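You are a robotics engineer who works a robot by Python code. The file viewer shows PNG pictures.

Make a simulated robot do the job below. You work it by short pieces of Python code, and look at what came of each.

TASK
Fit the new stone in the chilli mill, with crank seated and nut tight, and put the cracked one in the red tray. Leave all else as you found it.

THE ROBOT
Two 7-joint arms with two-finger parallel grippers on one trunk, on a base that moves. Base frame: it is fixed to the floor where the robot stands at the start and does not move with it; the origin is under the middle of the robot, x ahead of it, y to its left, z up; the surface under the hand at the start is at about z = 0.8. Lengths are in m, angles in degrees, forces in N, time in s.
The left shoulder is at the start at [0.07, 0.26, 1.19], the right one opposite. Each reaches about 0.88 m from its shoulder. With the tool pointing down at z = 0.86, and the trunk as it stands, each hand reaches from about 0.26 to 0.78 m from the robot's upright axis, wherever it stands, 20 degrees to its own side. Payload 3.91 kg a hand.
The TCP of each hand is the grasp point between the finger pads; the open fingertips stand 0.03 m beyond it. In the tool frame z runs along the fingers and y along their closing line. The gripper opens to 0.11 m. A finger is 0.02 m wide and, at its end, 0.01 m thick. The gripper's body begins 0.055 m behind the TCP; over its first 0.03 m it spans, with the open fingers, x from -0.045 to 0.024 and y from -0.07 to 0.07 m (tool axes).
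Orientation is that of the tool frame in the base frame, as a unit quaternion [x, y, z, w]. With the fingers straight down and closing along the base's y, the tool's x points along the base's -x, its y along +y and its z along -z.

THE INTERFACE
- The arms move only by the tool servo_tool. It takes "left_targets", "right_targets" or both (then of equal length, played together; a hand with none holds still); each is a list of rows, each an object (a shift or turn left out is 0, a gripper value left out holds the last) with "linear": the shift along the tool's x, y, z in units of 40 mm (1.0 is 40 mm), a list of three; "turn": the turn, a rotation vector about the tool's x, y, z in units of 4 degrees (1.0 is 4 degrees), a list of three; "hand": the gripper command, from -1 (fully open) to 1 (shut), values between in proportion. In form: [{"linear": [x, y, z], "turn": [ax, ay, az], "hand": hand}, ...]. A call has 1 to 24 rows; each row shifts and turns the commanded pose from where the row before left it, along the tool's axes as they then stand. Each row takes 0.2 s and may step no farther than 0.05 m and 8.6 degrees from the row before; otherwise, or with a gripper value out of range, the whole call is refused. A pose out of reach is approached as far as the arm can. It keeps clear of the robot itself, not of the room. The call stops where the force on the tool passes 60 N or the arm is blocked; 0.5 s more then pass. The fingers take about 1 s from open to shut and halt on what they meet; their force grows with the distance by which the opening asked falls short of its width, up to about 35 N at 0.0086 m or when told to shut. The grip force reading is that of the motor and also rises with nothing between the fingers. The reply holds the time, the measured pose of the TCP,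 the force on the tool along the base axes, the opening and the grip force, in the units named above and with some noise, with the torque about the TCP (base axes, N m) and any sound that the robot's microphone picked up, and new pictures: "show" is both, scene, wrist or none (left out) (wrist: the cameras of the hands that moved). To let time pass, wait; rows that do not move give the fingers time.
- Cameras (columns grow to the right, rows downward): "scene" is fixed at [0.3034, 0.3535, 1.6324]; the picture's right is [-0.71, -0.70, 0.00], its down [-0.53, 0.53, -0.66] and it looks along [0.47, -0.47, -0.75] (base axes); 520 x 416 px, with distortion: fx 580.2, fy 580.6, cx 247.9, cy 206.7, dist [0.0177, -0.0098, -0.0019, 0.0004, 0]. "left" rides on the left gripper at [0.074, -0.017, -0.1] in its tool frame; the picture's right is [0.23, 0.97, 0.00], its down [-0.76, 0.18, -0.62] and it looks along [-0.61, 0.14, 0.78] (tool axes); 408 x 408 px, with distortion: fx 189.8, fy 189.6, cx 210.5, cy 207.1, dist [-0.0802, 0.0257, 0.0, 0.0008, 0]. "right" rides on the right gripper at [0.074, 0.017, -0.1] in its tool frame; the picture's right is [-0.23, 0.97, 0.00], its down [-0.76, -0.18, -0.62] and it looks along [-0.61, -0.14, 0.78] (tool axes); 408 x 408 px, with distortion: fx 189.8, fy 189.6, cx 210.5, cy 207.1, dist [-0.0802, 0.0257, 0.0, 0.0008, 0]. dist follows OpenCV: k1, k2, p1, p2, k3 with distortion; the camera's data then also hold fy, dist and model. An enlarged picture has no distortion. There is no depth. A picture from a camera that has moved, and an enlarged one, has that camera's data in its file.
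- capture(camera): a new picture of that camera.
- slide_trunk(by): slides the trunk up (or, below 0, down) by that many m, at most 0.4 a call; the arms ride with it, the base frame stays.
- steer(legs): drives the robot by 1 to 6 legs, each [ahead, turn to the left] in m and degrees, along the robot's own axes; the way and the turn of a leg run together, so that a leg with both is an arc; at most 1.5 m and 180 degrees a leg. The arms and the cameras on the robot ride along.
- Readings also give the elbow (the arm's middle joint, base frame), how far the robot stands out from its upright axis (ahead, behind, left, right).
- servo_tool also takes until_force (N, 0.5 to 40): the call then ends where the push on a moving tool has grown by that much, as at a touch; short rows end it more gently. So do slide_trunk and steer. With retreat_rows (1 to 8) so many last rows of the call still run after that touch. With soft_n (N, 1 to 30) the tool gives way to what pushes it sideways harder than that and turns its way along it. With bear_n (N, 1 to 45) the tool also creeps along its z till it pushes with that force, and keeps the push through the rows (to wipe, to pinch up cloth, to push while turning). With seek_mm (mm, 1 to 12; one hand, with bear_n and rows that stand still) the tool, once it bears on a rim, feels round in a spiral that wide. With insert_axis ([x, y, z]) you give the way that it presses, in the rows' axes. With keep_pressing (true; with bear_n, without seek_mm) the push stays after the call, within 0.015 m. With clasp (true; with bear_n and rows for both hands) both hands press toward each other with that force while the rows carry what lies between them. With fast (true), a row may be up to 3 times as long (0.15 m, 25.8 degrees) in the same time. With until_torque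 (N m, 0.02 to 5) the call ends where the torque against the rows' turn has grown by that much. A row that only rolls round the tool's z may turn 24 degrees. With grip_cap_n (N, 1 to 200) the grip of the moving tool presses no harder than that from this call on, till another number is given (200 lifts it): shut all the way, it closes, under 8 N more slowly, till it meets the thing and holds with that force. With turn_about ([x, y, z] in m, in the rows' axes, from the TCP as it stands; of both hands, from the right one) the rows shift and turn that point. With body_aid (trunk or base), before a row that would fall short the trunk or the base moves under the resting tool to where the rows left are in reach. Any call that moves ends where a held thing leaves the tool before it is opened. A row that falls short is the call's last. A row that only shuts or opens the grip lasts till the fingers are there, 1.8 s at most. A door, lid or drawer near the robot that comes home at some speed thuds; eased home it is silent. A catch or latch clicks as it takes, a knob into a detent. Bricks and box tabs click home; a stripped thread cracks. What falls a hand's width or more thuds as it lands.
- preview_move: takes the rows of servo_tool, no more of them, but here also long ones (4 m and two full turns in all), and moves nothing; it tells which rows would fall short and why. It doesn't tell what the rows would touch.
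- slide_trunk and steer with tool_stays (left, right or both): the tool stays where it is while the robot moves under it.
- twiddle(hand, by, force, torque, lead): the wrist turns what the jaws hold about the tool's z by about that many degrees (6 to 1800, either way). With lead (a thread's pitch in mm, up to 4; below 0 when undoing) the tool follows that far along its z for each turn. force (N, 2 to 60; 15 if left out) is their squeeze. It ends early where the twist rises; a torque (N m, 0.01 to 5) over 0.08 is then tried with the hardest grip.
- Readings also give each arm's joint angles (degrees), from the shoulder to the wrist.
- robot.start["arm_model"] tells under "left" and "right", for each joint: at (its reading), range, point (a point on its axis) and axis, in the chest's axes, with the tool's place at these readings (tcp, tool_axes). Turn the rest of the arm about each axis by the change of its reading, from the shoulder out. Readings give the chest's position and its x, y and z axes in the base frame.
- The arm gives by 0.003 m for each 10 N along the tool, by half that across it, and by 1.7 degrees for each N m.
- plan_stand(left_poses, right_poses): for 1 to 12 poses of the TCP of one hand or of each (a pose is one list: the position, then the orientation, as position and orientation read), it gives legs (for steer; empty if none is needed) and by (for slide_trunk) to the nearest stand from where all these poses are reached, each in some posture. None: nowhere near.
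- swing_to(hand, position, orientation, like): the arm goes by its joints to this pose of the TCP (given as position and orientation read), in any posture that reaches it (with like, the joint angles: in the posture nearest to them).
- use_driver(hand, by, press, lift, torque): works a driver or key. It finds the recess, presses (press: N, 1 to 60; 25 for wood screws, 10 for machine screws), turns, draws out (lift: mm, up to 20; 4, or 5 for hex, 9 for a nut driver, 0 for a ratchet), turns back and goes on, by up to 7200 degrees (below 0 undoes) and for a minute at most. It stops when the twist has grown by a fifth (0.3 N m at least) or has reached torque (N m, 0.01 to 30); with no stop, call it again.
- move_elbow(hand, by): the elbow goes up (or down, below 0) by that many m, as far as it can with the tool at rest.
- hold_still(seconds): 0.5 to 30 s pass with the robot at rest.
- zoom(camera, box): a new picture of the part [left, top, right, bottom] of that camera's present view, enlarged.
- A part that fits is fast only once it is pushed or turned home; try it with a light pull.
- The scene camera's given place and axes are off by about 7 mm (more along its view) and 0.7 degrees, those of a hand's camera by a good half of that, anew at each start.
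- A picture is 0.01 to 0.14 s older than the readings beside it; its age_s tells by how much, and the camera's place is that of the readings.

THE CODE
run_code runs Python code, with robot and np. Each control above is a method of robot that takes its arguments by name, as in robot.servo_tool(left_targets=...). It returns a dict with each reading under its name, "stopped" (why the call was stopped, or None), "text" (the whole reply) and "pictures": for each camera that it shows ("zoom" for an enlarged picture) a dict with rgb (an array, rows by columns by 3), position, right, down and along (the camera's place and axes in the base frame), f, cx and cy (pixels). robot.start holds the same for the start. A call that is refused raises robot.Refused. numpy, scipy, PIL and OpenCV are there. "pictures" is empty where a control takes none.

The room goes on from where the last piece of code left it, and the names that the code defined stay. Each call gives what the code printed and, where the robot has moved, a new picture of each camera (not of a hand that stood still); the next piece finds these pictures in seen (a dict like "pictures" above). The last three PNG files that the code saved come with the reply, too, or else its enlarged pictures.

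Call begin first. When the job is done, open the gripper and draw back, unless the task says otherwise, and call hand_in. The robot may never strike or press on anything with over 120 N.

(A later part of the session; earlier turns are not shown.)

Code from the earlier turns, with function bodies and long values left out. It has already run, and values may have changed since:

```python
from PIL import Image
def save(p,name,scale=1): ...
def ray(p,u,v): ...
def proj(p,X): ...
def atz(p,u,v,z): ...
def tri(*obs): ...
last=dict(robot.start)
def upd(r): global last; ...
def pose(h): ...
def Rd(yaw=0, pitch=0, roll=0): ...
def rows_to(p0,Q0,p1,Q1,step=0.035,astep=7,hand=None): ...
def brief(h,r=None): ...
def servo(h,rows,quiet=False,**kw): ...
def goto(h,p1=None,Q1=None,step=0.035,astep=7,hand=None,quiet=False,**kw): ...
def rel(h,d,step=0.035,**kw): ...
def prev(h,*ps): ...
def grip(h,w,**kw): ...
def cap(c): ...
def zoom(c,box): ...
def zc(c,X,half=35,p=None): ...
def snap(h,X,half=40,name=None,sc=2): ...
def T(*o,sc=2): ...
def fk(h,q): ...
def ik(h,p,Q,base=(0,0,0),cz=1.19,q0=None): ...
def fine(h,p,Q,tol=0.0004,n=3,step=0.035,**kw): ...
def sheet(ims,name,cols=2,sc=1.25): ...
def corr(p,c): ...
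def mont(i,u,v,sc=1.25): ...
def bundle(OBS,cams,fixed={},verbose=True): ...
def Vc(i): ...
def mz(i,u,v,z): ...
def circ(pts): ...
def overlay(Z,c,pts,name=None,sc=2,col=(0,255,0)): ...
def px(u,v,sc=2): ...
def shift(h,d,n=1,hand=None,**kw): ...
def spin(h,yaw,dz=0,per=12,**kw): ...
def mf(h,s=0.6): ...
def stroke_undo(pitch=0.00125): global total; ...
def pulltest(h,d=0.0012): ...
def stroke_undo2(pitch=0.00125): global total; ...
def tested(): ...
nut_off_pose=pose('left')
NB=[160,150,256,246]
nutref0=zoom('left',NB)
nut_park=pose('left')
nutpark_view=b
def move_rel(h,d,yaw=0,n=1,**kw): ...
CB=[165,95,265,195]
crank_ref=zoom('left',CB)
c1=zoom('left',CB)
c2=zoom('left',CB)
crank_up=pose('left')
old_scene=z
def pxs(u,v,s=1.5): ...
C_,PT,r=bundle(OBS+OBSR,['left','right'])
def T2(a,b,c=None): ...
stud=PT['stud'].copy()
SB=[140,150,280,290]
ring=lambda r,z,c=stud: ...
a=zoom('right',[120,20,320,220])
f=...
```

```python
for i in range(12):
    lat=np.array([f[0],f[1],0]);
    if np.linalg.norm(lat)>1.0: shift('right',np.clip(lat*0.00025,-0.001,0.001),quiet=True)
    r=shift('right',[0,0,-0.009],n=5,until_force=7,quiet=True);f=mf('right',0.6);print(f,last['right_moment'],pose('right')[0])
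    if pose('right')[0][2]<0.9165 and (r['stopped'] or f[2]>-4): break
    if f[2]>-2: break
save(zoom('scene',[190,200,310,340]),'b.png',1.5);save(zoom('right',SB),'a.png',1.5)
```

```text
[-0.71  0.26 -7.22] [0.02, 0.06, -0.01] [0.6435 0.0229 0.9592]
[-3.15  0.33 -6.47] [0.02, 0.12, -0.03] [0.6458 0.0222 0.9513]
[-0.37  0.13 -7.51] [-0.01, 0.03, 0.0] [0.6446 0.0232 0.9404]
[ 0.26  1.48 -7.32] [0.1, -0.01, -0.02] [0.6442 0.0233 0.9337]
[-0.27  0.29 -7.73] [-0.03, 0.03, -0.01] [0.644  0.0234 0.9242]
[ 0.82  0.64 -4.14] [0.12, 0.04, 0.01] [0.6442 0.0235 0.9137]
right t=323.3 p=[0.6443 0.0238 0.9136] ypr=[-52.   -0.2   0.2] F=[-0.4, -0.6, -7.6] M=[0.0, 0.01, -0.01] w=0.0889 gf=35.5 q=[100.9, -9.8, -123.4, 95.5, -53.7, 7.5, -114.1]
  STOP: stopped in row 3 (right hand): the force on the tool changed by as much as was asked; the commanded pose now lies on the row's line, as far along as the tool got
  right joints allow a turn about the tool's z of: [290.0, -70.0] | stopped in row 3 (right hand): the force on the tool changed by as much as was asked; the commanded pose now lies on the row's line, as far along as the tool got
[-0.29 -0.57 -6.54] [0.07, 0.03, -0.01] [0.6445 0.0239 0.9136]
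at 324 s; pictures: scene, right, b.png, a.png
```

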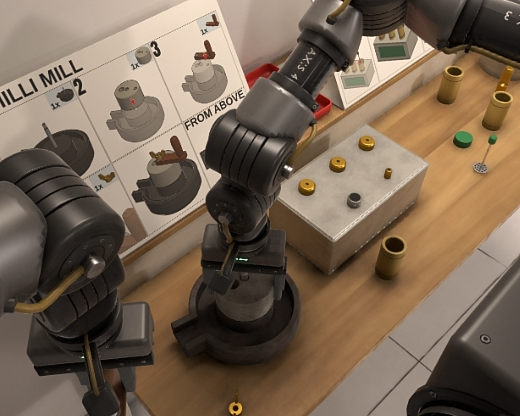

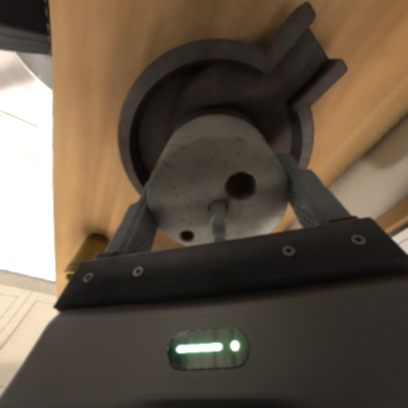

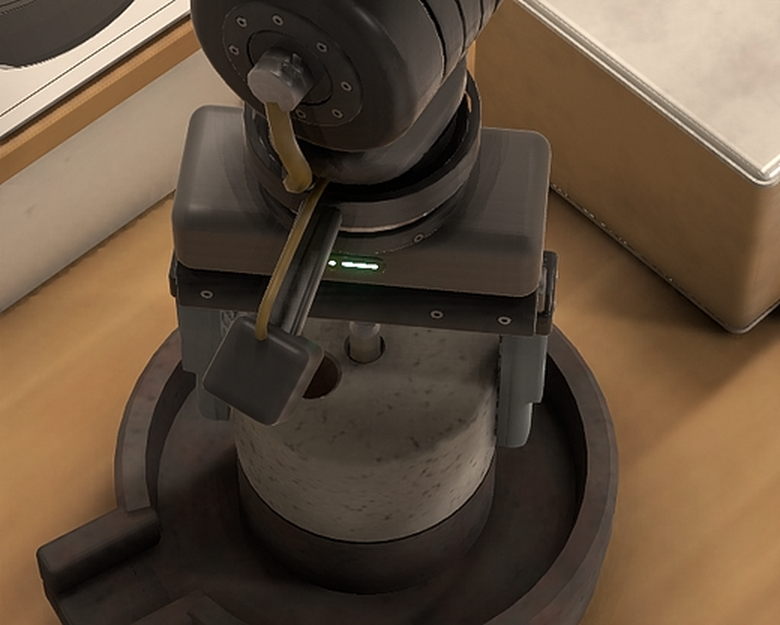

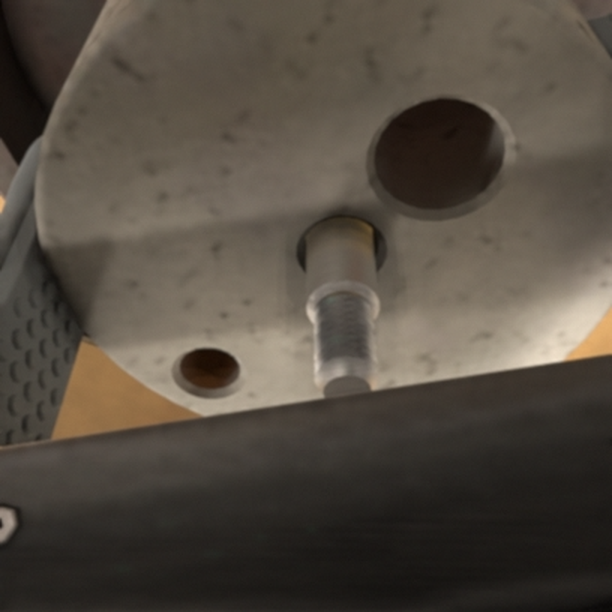

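```python
shift('right',[0,0,-0.0035],n=3,quiet=True);print(mf('right'),pose('right')[0])
grip('right',0.11);print(mf('right'))
shift('right',[0,0,0.075],n=10,until_force=6,quiet=True)
v=snap('right',[0.644,0.022,0.925],60);nv=v
goto('right',[0.644,0.02,1.07],Rd(290),quiet=True)
goto('right',[0.62,-0.2,1.10],Rd(190),quiet=True)
goto('right',[0.58,-0.33,1.10],Rd(100))
new_scene=zoom('scene',[200,230,290,340])
save(new_scene,'b.png',1.5);overlay(nv['Z'],'right',[stud,PT['peg']],'a.png')
Image.fromarray((new_scene['rgb']//2+old_scene['rgb']//2)).resize((780,625)).save('c.png')
```

```text
[1.6  0.42 2.74] [0.6446 0.0237 0.9134]
right t=326.4 p=[0.6447 0.0237 0.9135] ypr=[-51.8  -0.1  -0.1] F=[-0.1, 0.1, 0.4] M=[0.02, 0.02, -0.01] w=0.11 gf=0.1 q=[100.9, -10.1, -123.4, 95.2, -54.0, 7.6, -114.1]
  right joints allow a turn about the tool's z of: [290.0, -70.0]
[0.26 0.   0.14]
right t=339.1 p=[ 0.5791 -0.3302  1.1002] ypr=[100.1  -0.1   0.1] F=[-1.2, -0.5, 0.4] M=[0.02, 0.0, 0.01] w=0.11 gf=0.0 q=[131.0, 50.5, -121.8, 136.8, -72.8, 18.0, 71.2]
  right joints allow a turn about the tool's z of: [100.0, -240.0]
at 339 s; pictures: scene, right, b.png, a.png, c.png
```

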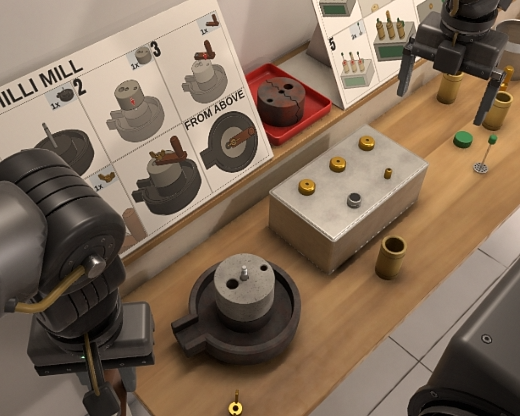

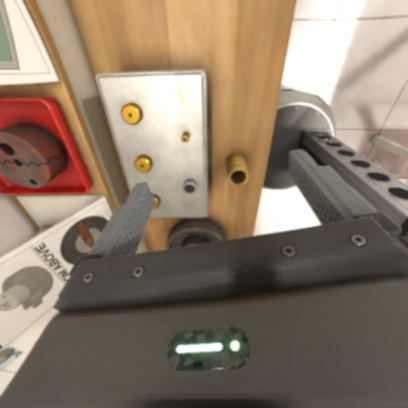

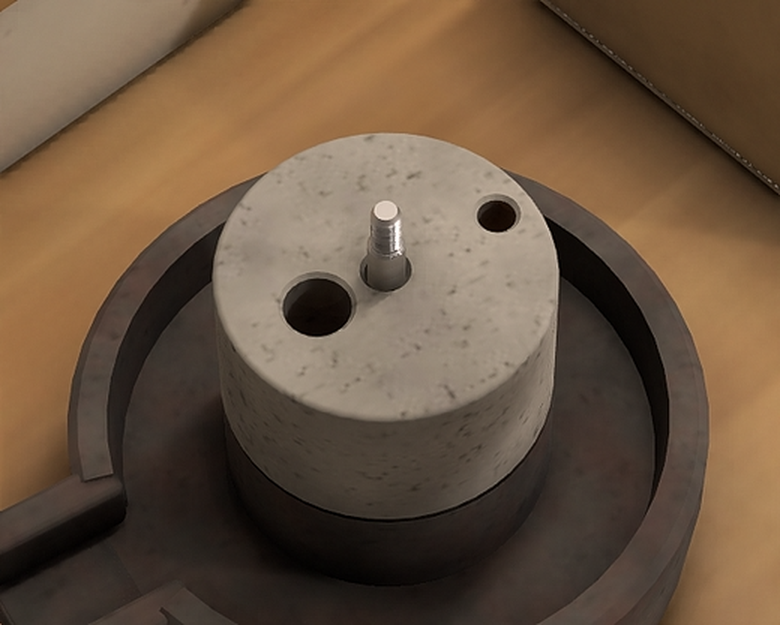

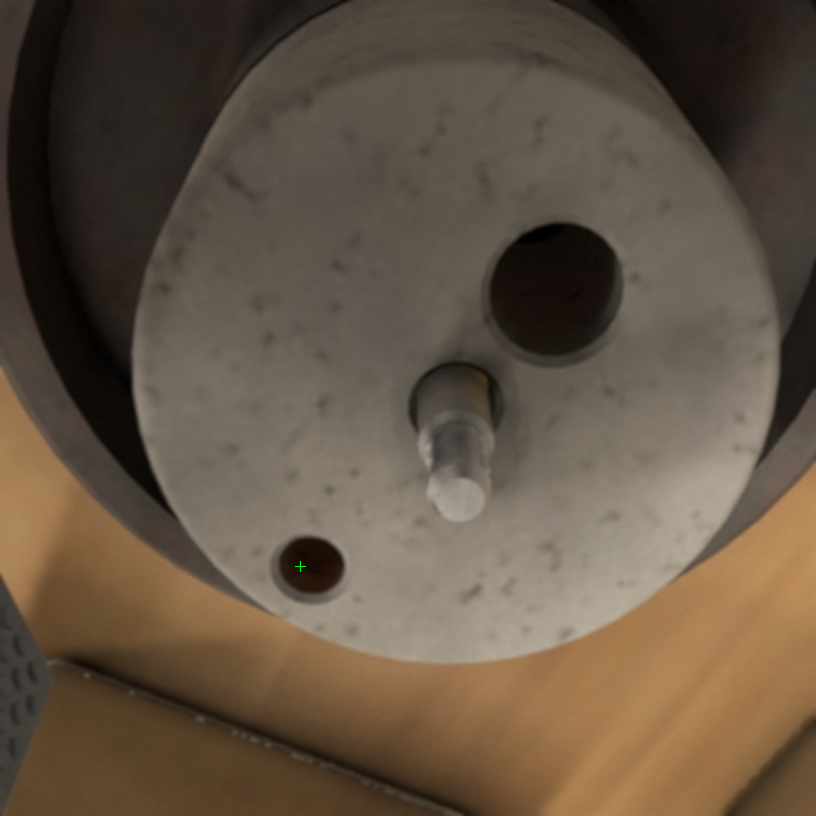

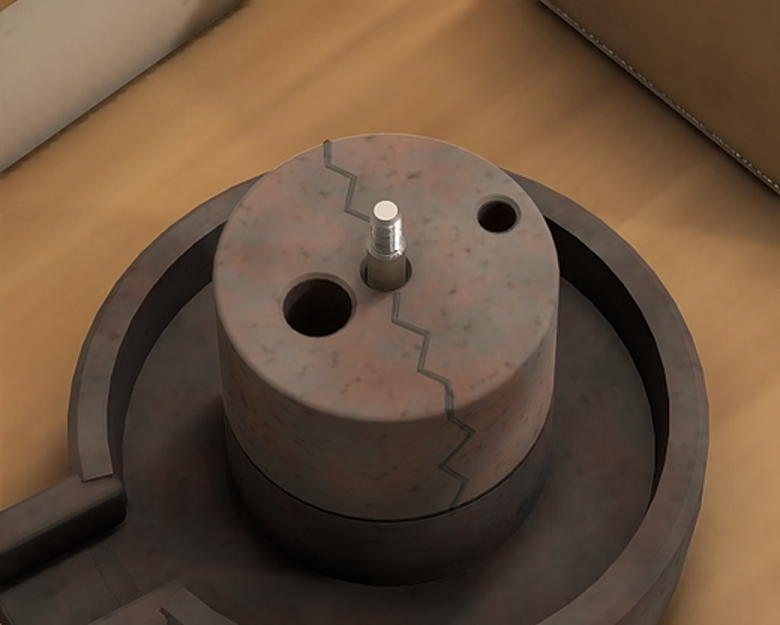

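```python
goto('left',[0.62,0.12,1.05],Rd(-90),quiet=True)
goto('left',[0.6367,-0.0103,1.04],Rd(-104.3),quiet=True)
goto('left',[0.6367,-0.0103,0.9947],Rd(-104.3),step=0.012)
mf('left');brief('left')
d2=zoom('left',CB)
sheet([c2,d2],'a.png',sc=1.9)
```

```text
left t=343.7 p=[ 0.6351 -0.0083  0.9963] ypr=[-104.1   -0.5    0.1] F=[0.4, -0.6, -0.3] M=[-0.02, 0.01, -0.02] w=0.0271 gf=35.3 q=[106.4, -2.7, -111.6, 104.4, -64.9, 10.4, 92.6]
  left joints allow a turn about the tool's z of: [270.0, -80.0]
left t=344.3 p=[ 0.6352 -0.0084  0.9961] ypr=[-104.1   -0.4    0. ] F=[0.1, -0.4, -0.5] M=[0.01, 0.01, -0.01] w=0.0271 gf=34.9 q=[106.4, -2.7, -111.6, 104.4, -64.9, 10.4, 92.6]
at 344 s; pictures: scene, left, a.png
```

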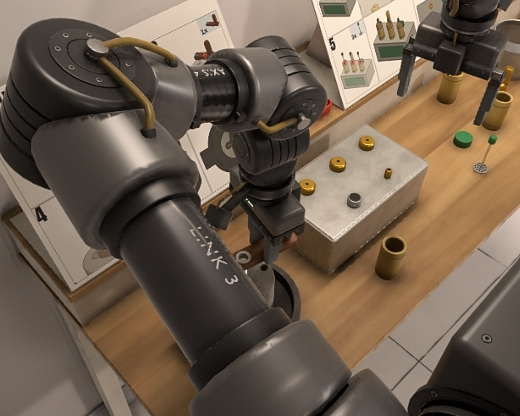

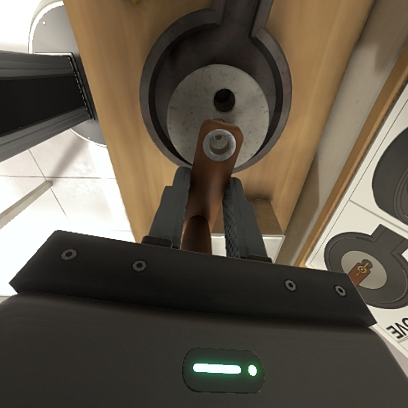

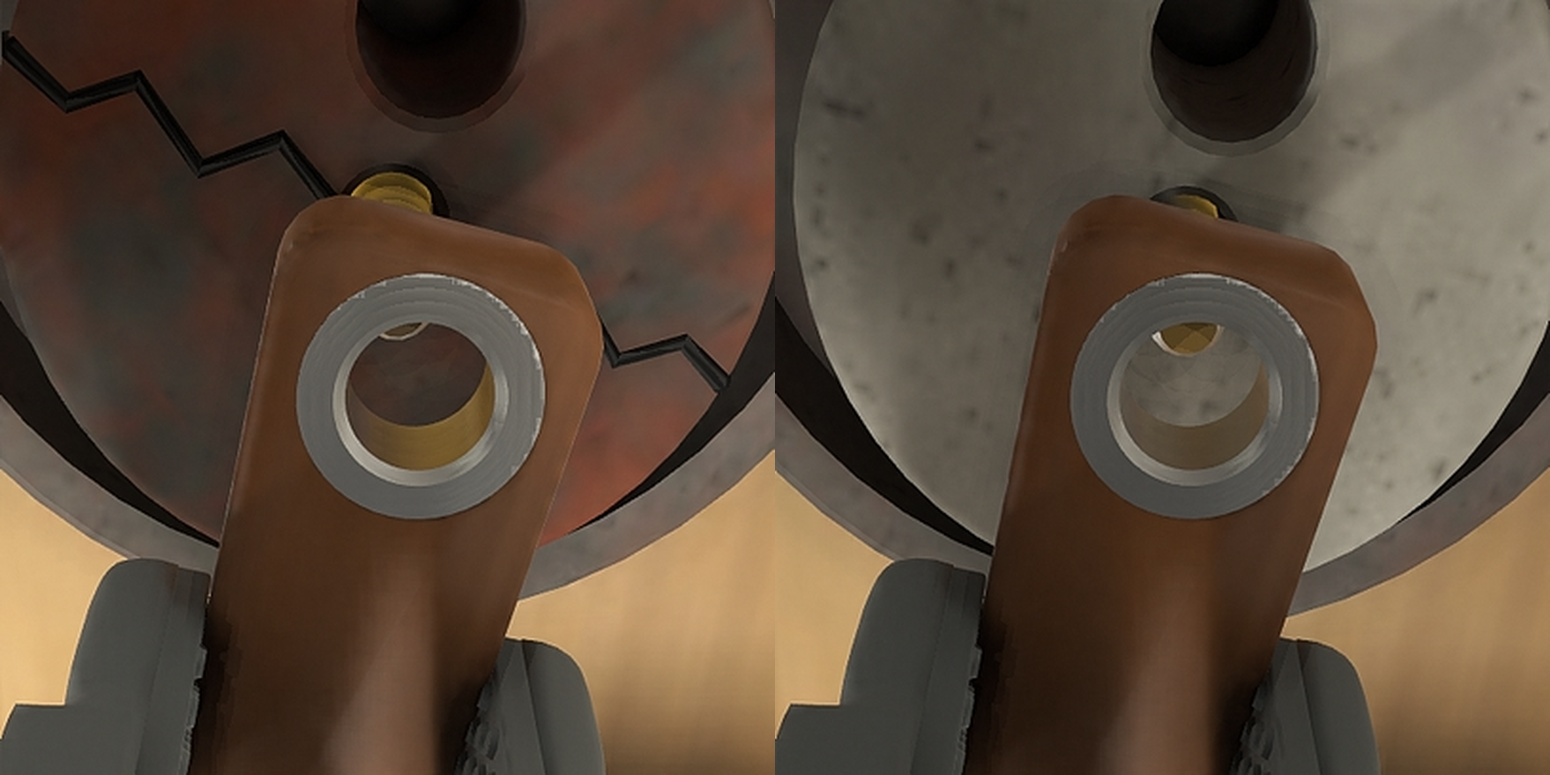

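```python
def featdelta(ref,uv0,cur,uv1,z,sc,c='left'):
    return atz(corr(cur,c),*px(*uv1,sc),z)-atz(corr(ref,c),*px(*uv0,sc),z)
dl=(featdelta(c2,(441,131),d2,(459,155),0.922,1.9)+featdelta(c2,(397,163),d2,(412,186),0.922,1.9))/2
dl2=featdelta(c2,(404,338),d2,(414,355),0.950,1.9)
print(dl,dl2,crank_up[0],pose('left')[0])
tgt=crank_up[0]+(dl+dl2)/2
goto('left',tgt,crank_up[1])
mf('left');d3=zoom('left',CB)
sheet([c2,d3],'a.png',sc=1.9)
```

```text
[0.0007 0.0002 0.    ] [-0.0001  0.0005  0.    ] [ 0.6378 -0.0109  0.9946] [ 0.6352 -0.0084  0.9961]
left t=344.8 p=[ 0.6376 -0.0111  0.995 ] ypr=[-104.8    0.3    0. ] F=[-0.6, -0.6, -1.1] M=[-0.02, 0.01, 0.03] w=0.0271 gf=35.2 q=[106.0, -2.5, -111.6, 103.9, -64.4, 10.2, 91.5]
  left joints allow a turn about the tool's z of: [270.0, -80.0]
at 345 s; pictures: scene, a.png
```

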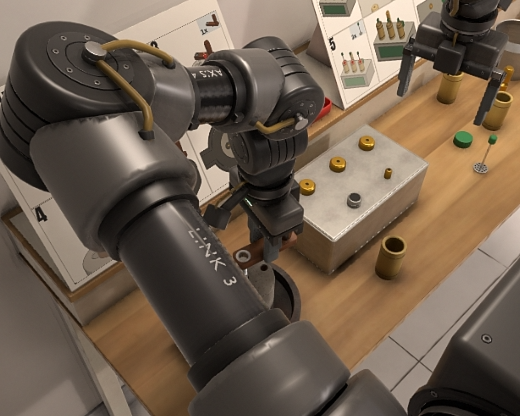

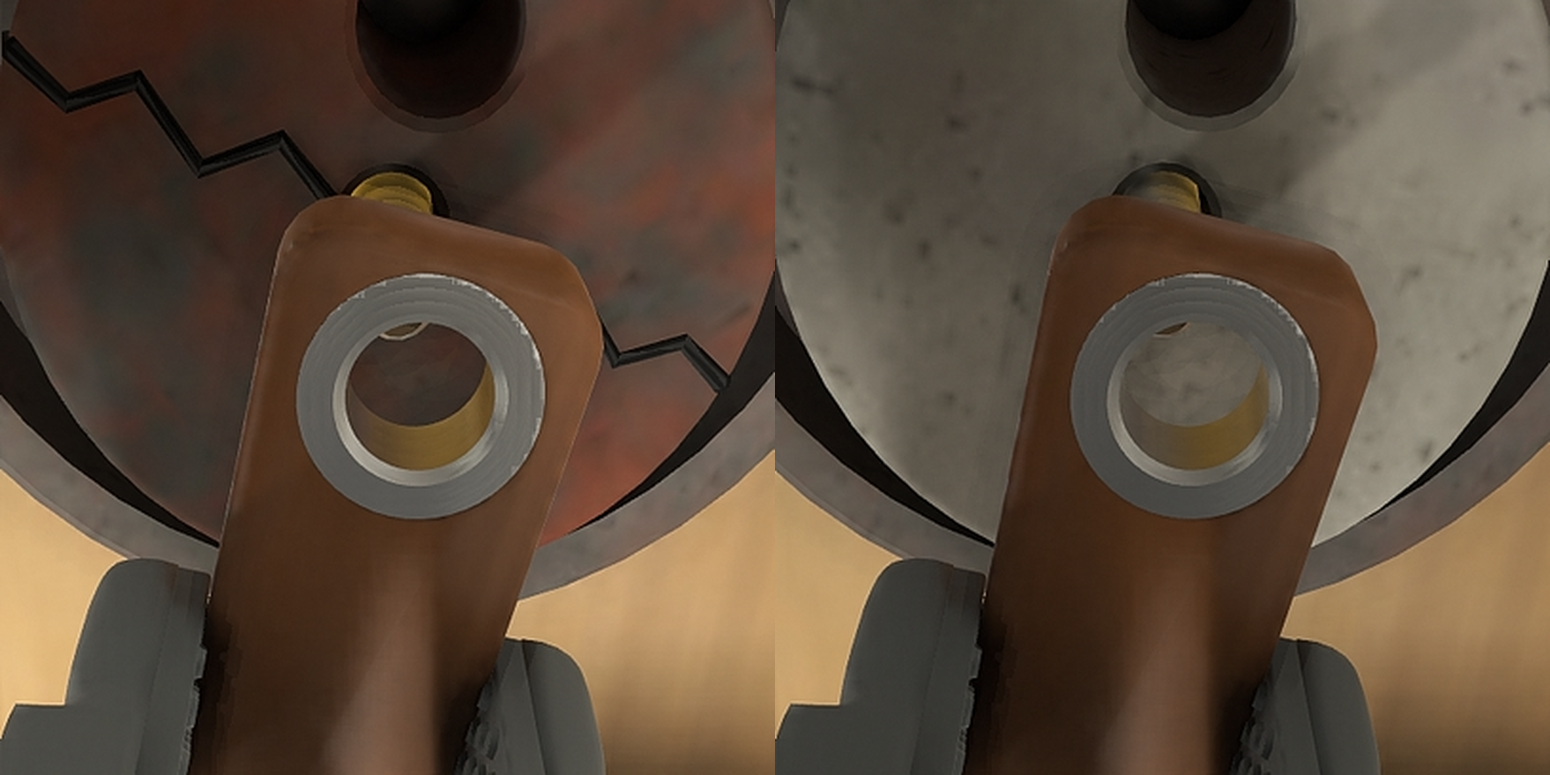

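```python
move_rel('left',[-0.0005,0.0001,0],yaw=0.4,quiet=True)
r=shift('left',[0,0,-0.024],n=10,until_force=4);print(mf('left'))
d4=zoom('left',CB)
sheet([c1,d4],'a.png',sc=1.9)
```

```text
left t=348.2 p=[ 0.6394 -0.0111  0.9798] ypr=[-104.1    0.3    0. ] F=[-1.5, -1.3, -1.7] M=[-0.05, 0.08, 0.07] w=0.0271 gf=34.9 q=[104.2, -2.7, -112.5, 103.0, -64.0, 8.7, 91.3]
  STOP: stopped in row 8 (left hand): the force on the tool changed by as much as was asked; the commanded pose now lies on the row's line, as far along as the tool got
  left joints allow a turn about the tool's z of: [270.0, -80.0] | stopped in row 8 (left hand): the force on the tool changed by as much as was asked; the commanded pose now lies on the row's line, as far along as the tool got
[-2.19 -0.54 -1.05]
at 349 s; pictures: scene, left, a.png
```

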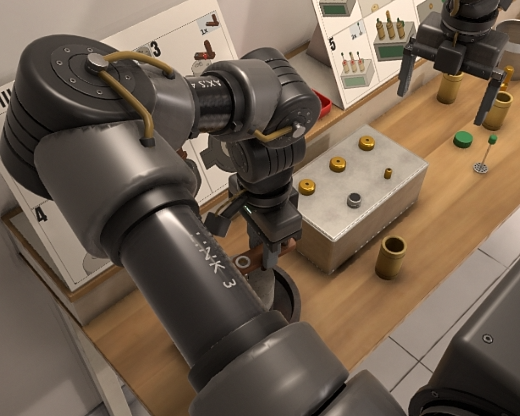

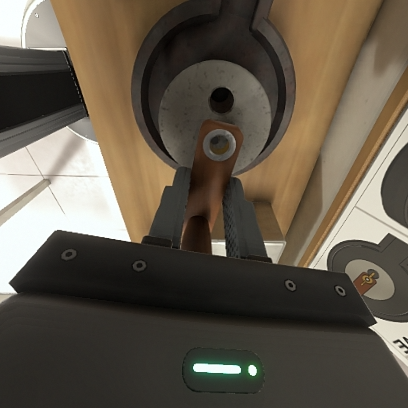

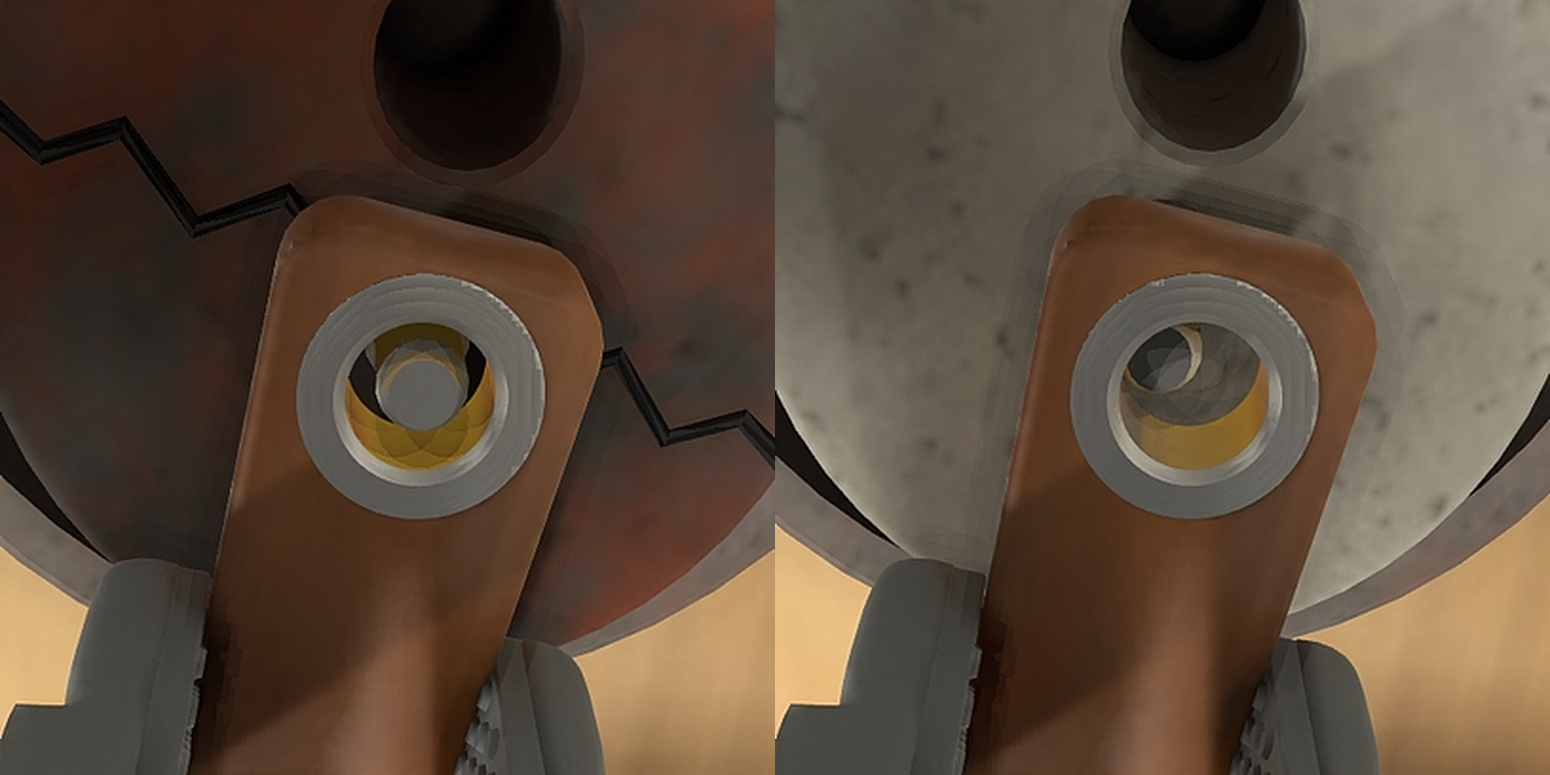

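```python
shift('left',[-0.0025,0.0003,0.0003]);print(mf('left'))
d5=zoom('left',CB)
r=shift('left',[0,0,-0.008],n=4,until_force=4);print(mf('left'))
d6=zoom('left',CB)
sheet([d5,d6,c1,crank_ref],'a.png',sc=1.5)
```

```text
left t=349.3 p=[ 0.6367 -0.0102  0.9816] ypr=[-104.2    0.1    0.1] F=[-0.1, -0.1, -0.7] M=[-0.02, -0.01, -0.01] w=0.0271 gf=35.0 q=[104.3, -2.7, -112.4, 103.6, -64.2, 8.4, 91.8]
  left joints allow a turn about the tool's z of: [270.0, -80.0]
[ 0.38  0.11 -0.62]
left t=351.2 p=[ 0.6366 -0.0092  0.972 ] ypr=[-104.2    0.2    0.1] F=[-0.2, 0.4, -0.9] M=[0.02, 0.01, 0.0] w=0.0271 gf=35.2 q=[103.3, -2.8, -112.9, 103.3, -63.9, 7.5, 91.6]
  left joints allow a turn about the tool's z of: [270.0, -80.0]
[-0.01  0.06 -0.56]
at 352 s; pictures: scene, left, a.png
```

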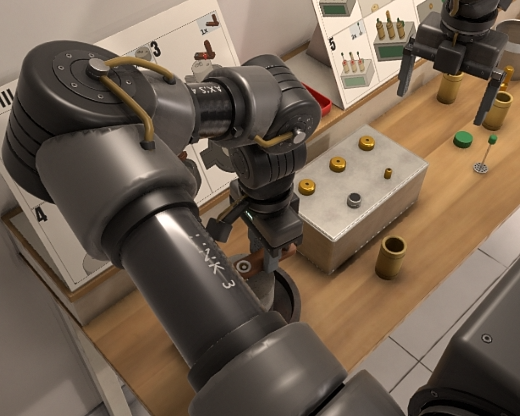

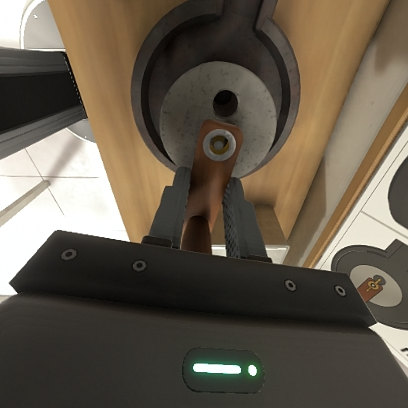

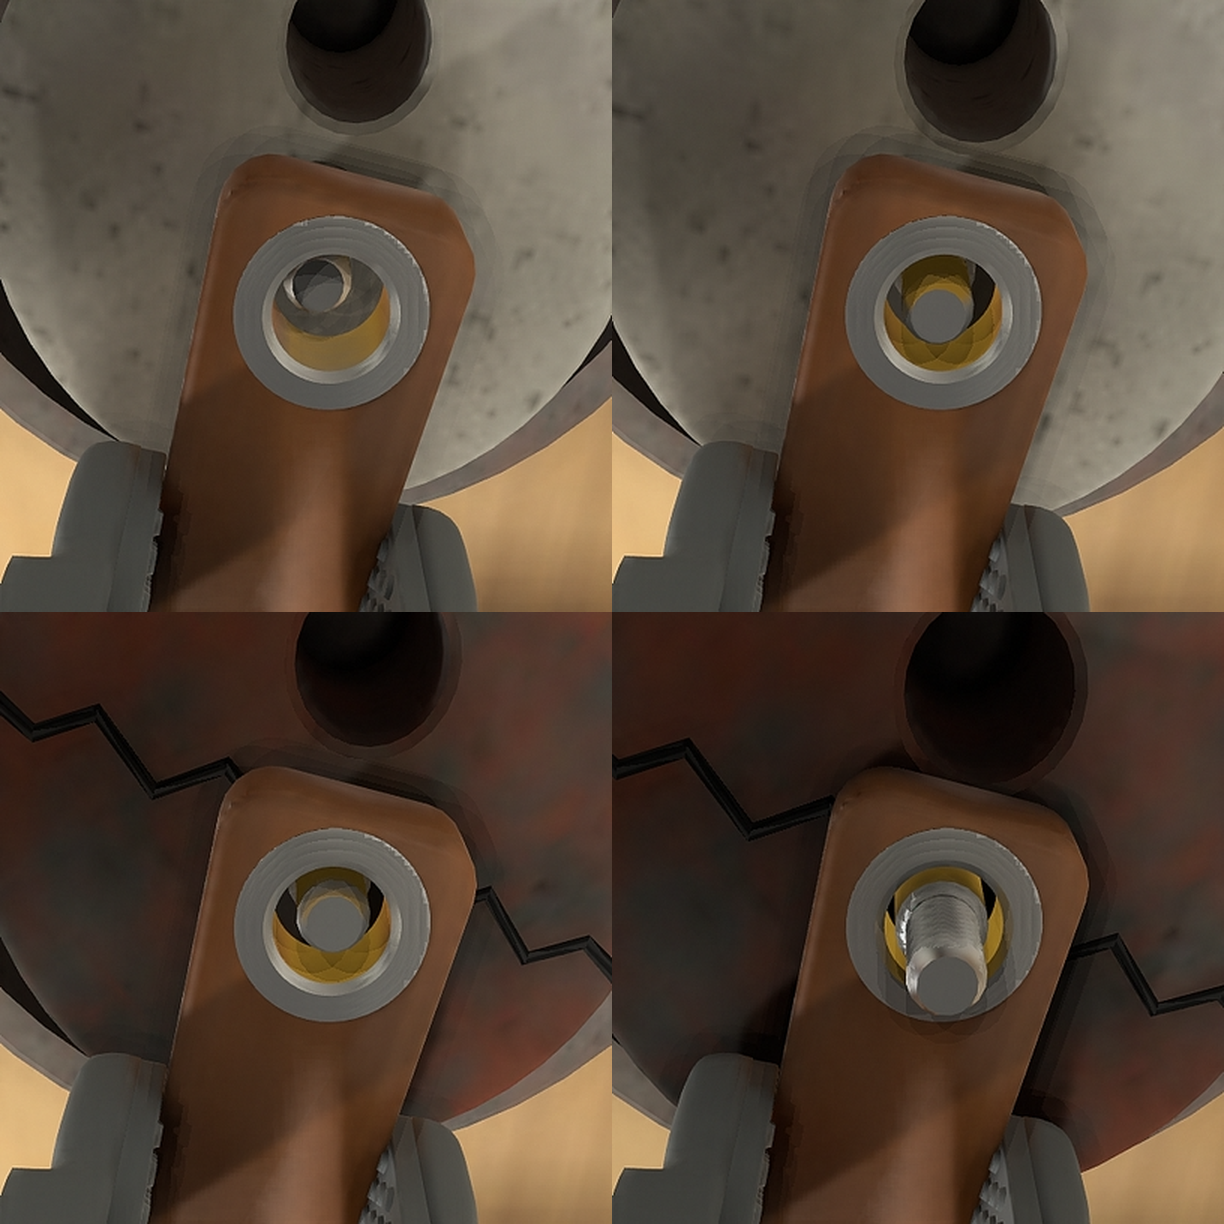

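```python
shift('left',[-0.0003,-0.0006,0],quiet=True)
for i in range(8):
    r=shift('left',[0,0,-0.004],n=3,until_force=5,quiet=True);f=mf('left',0.6);p=pose('left')[0];print(f,last['left_moment'],p)
    if r['stopped'] or f[2]>2: break
    lat=np.array([f[0],f[1],0])
    if np.linalg.norm(lat)>1.2: shift('left',np.clip(lat*0.00025,-0.001,0.001),quiet=True)
d7=zoom('left',CB)
sheet([crank_ref,d7],'a.png',sc=1.9)
```

```text
[-0.07 -0.34 -0.38] [0.0, -0.01, 0.01] [ 0.6355 -0.0096  0.9689]
[ 0.23  0.14 -0.85] [-0.03, 0.02, -0.02] [ 0.6366 -0.0101  0.9651]
[ 0.05 -0.42 -0.61] [-0.02, -0.04, -0.01] [ 0.6361 -0.0097  0.9609]
[-0.09 -0.3  -0.51] [0.02, 0.01, -0.04] [ 0.6356 -0.0102  0.9567]
left t=359.6 p=[ 0.6374 -0.0106  0.9551] ypr=[-104.2    0.1    0.1] F=[0.5, 0.5, -0.3] M=[0.0, 0.0, -0.03] w=0.0271 gf=34.7 q=[101.2, -3.3, -114.0, 102.1, -63.4, 5.8, 90.8]
  STOP: stopped in row 3 (left hand): the force on the tool changed by as much as was asked; the commanded pose now lies on the row's line, as far along as the tool got
  left joints allow a turn about the tool's z of: [270.0, -80.0] | stopped in row 3 (left hand): the force on the tool changed by as much as was asked; the commanded pose now lies on the row's line, as far along as the tool got
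[-0.21  0.24  0.76] [0.05, 0.01, -0.02] [ 0.6374 -0.0106  0.9551]
at 360 s; pictures: scene, left, a.png
```

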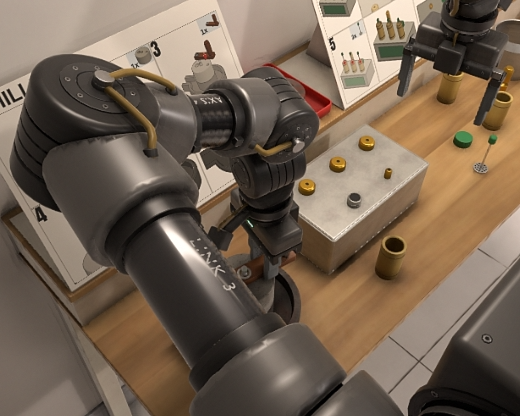

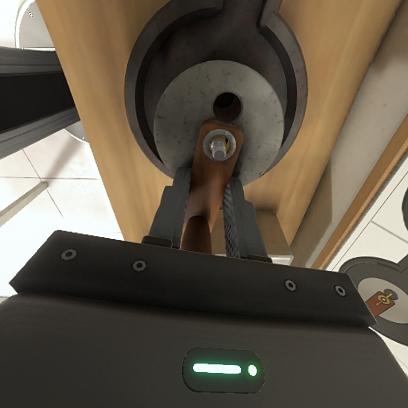

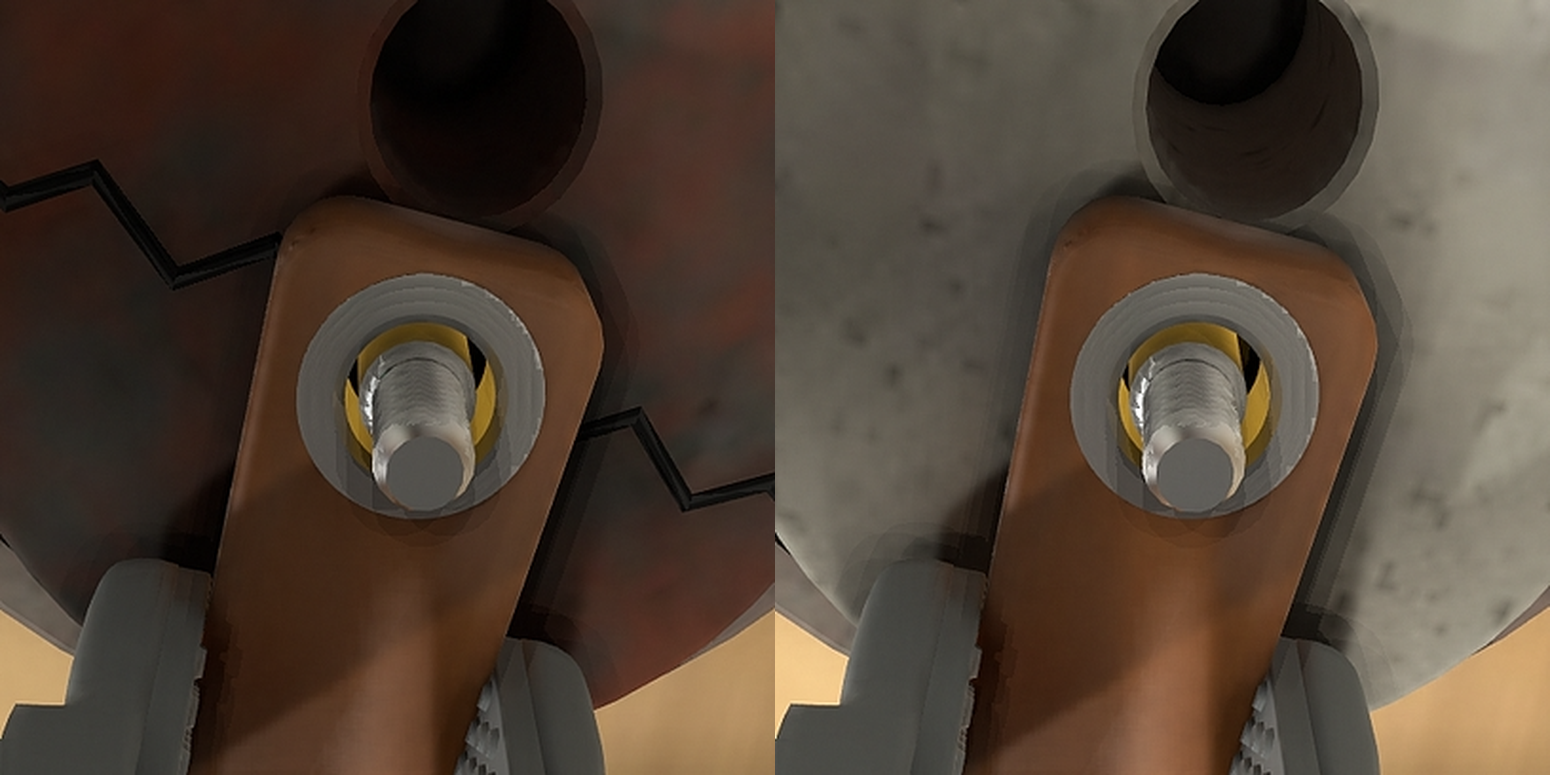

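```python
shift('left',[0,0,-0.0015],quiet=True);print(mf('left'),pose('left')[0])
shift('left',[0,0,0.001],quiet=True)
grip('left',0.045,quiet=True);print(mf('left'))
d8=zoom('left',CB)
shift('left',[0,0,0.04],n=8,until_force=5,quiet=True)
shift('left',[0,0,0.05],n=2,quiet=True)
goto('left',[0.56,0.14,1.04],Rd(-60),quiet=True)
goto('left',[nut_park[0][0],nut_park[0][1],0.871],Rd(-55),step=0.025,hand=1-2*0.04/0.11)
mf('left')
e1=zoom('left',[160,110,256,206])
sheet([d8,e1,nutpark_view],'a.png',sc=1.5)
print(nutpark_view['position'],e1['position'],nut_park[0])
```

```text
[-0.96  1.46  3.32] [ 0.6378 -0.0109  0.9551]
[-0.17 -0.08  0.03]
left t=370.0 p=[0.5459 0.1402 0.8711] ypr=[-55.   -0.2  -0.1] F=[-0.2, 0.6, -0.2] M=[0.01, -0.01, 0.0] w=0.04 gf=0.1 q=[87.0, 16.4, -118.1, 127.8, -68.2, -19.4, 143.9]
  left joints allow a turn about the tool's z of: [310.0, -30.0]
[0.4931 0.1935 0.9709] [0.4919 0.19   0.9708] [0.5473 0.1411 0.8306]
at 371 s; pictures: scene, left, a.png
```

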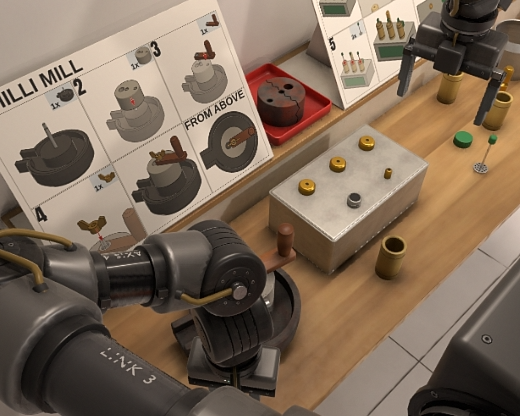

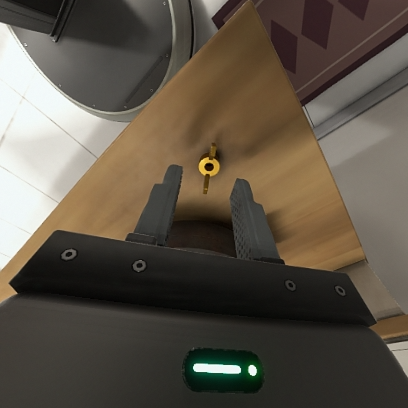

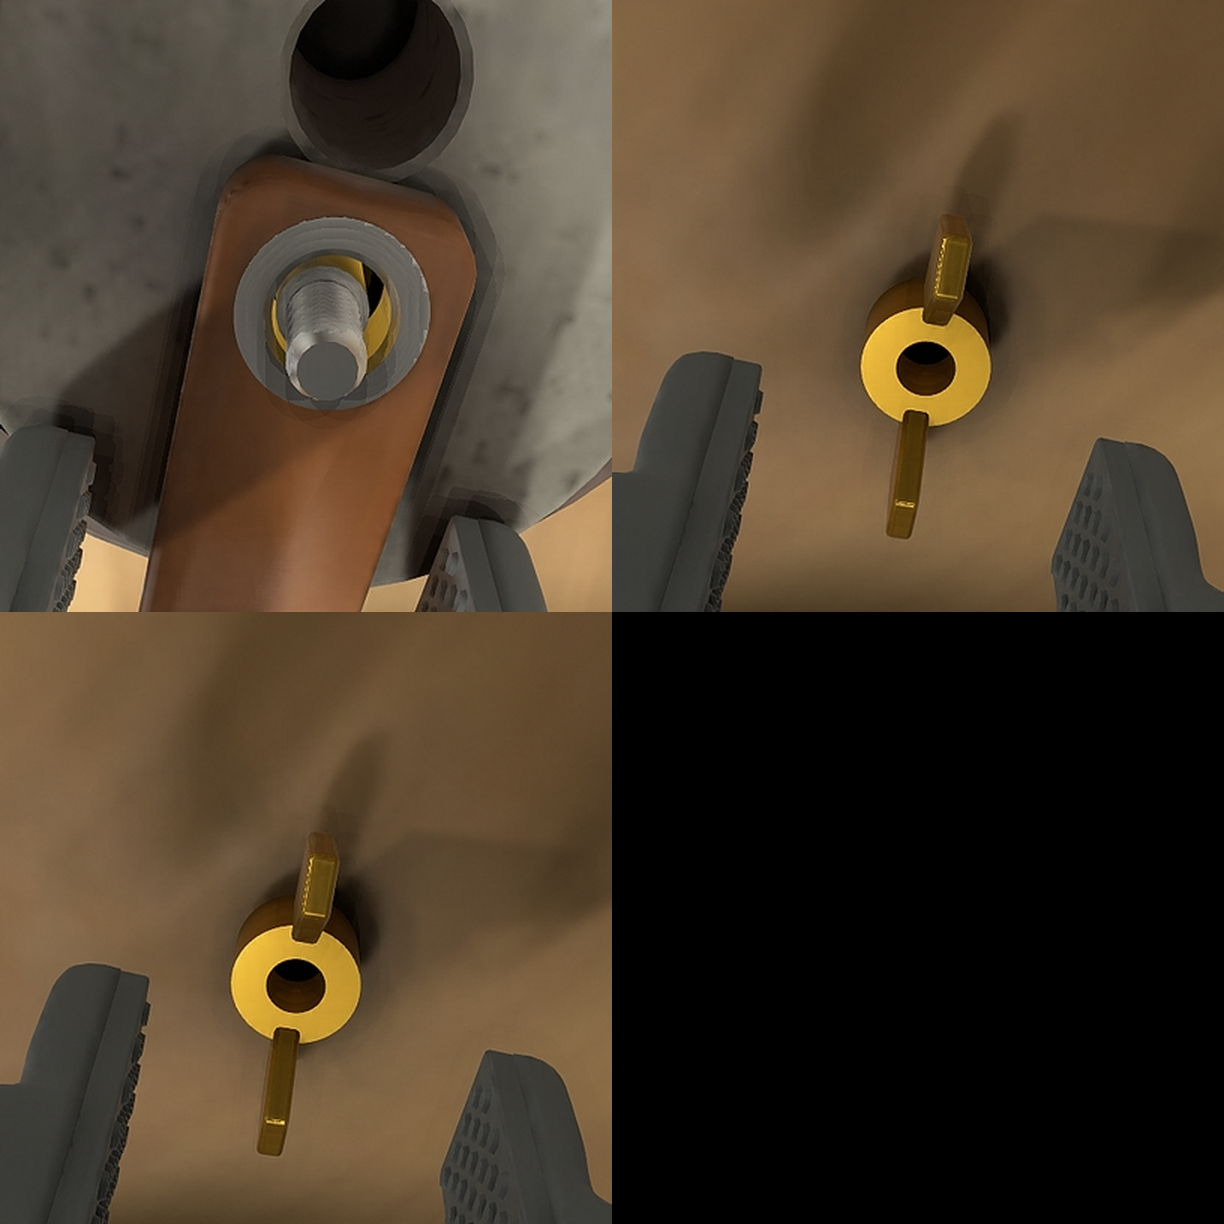

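```python
nl=atz(corr(e1,'left'),*px(314,368,1.5),0.811);p0=pose('left')[0];print(nl,p0)
shift('left',[nl[0]-p0[0],nl[1]-p0[1],0],quiet=True)
shift('left',[0,0,0.834-p0[2]],n=8,until_force=3)
mf('left');e2=zoom('left',NB)
def yellow_center(Z,sc=1):
    im=Z['rgb'].astype(int);return im
sheet([e2,nutref0],'a.png',sc=1.9)
```

```text
[0.5505 0.1384 0.811 ] [0.546  0.14   0.8713]
left t=373.2 p=[0.5549 0.1397 0.8327] ypr=[-54.9  -0.1  -0.3] F=[-0.3, -1.3, -0.9] M=[-0.01, -0.02, -0.02] w=0.04 gf=0.0 q=[82.5, 16.4, -119.9, 121.5, -65.5, -22.2, 137.6]
  left joints allow a turn about the tool's z of: [310.0, -30.0]
at 374 s; pictures: scene, left, a.png
```

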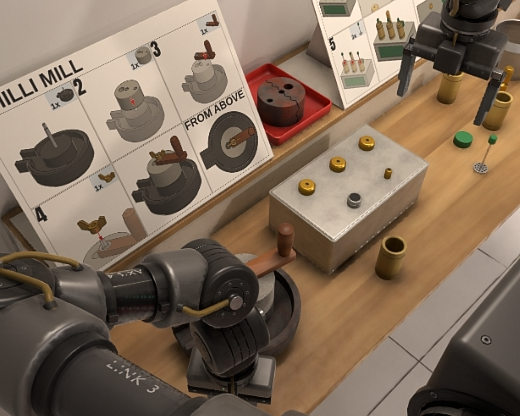

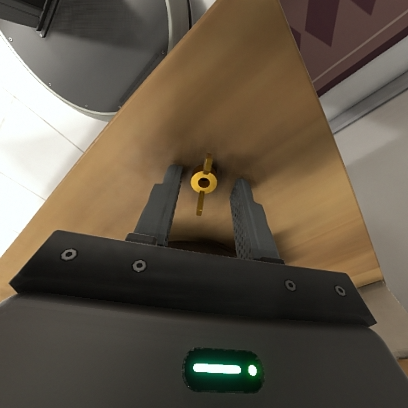

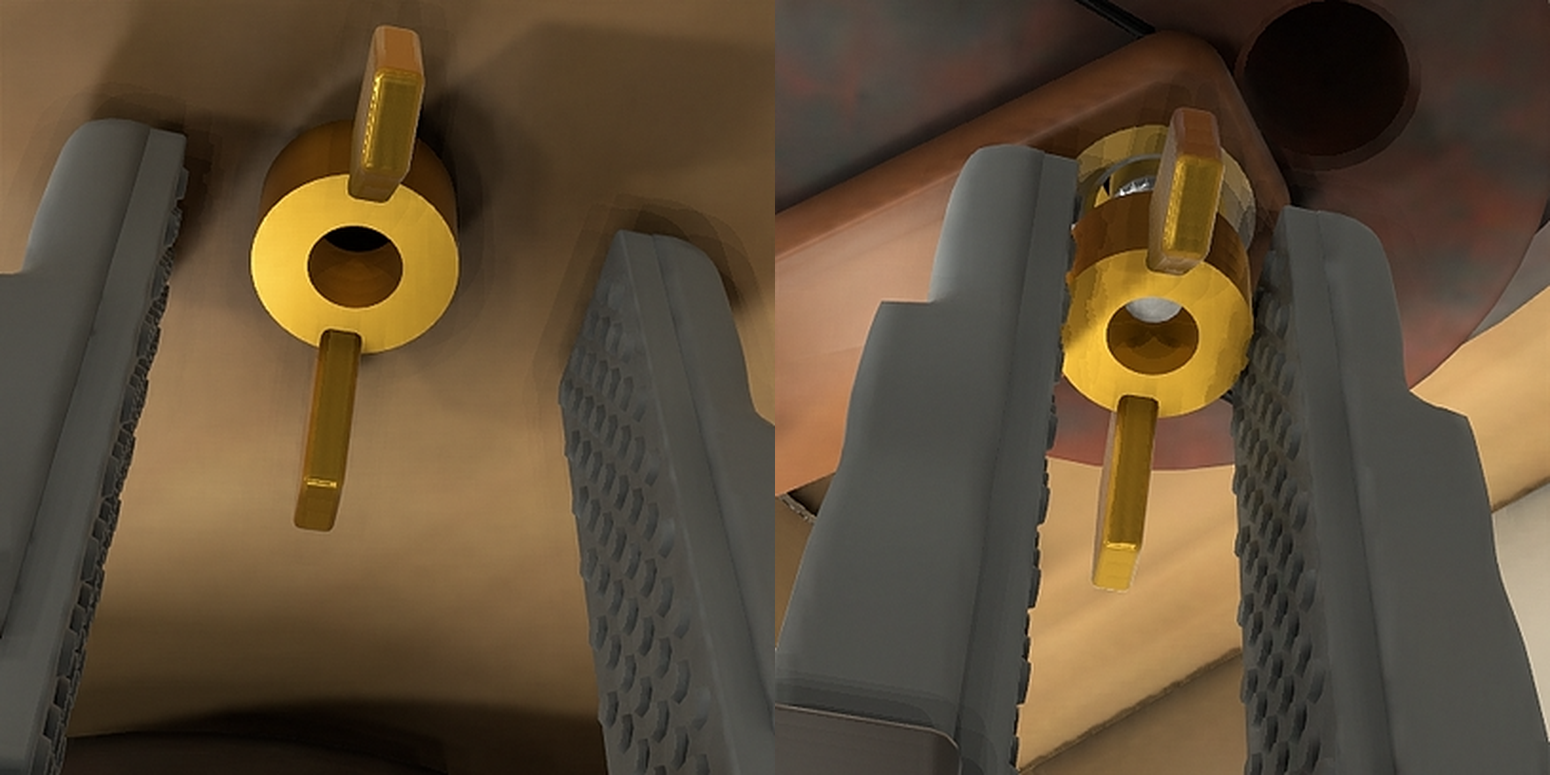

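```python
def intool(Z,P,uv,zt,h='left'):
    p,Q=P;o,d=ray(corr(Z,h),*uv);o=Q.inv().apply(o-p);d=Q.inv().apply(d)
    return o+d*(zt-o[2])/d[2]
print('before',intool(nutref0,nut_off_pose,px(378,340,1.9),0.020))
P=pose('left');n_t=intool(e2,P,px(355,266,1.9),P[0][2]-0.811);print('now',n_t)
d=P[1].apply([n_t[0],n_t[1],0]);shift('left',d)
mf('left');e3=zoom('left',NB);P3=pose('left')
sheet([e3,nutref0],'a.png',sc=1.9)
```

```text
before [-0.0043  0.0007  0.02  ]
now [ 0.0022 -0.0049  0.022 ]
left t=374.4 p=[0.5482 0.138  0.8336] ypr=[-54.9  -0.   -0.2] F=[0.4, 0.0, -0.5] M=[0.02, 0.01, 0.0] w=0.04 gf=0.0 q=[82.3, 16.1, -120.0, 122.6, -65.9, -23.0, 139.1]
  left joints allow a turn about the tool's z of: [310.0, -30.0]
at 375 s; pictures: scene, left, a.png
```

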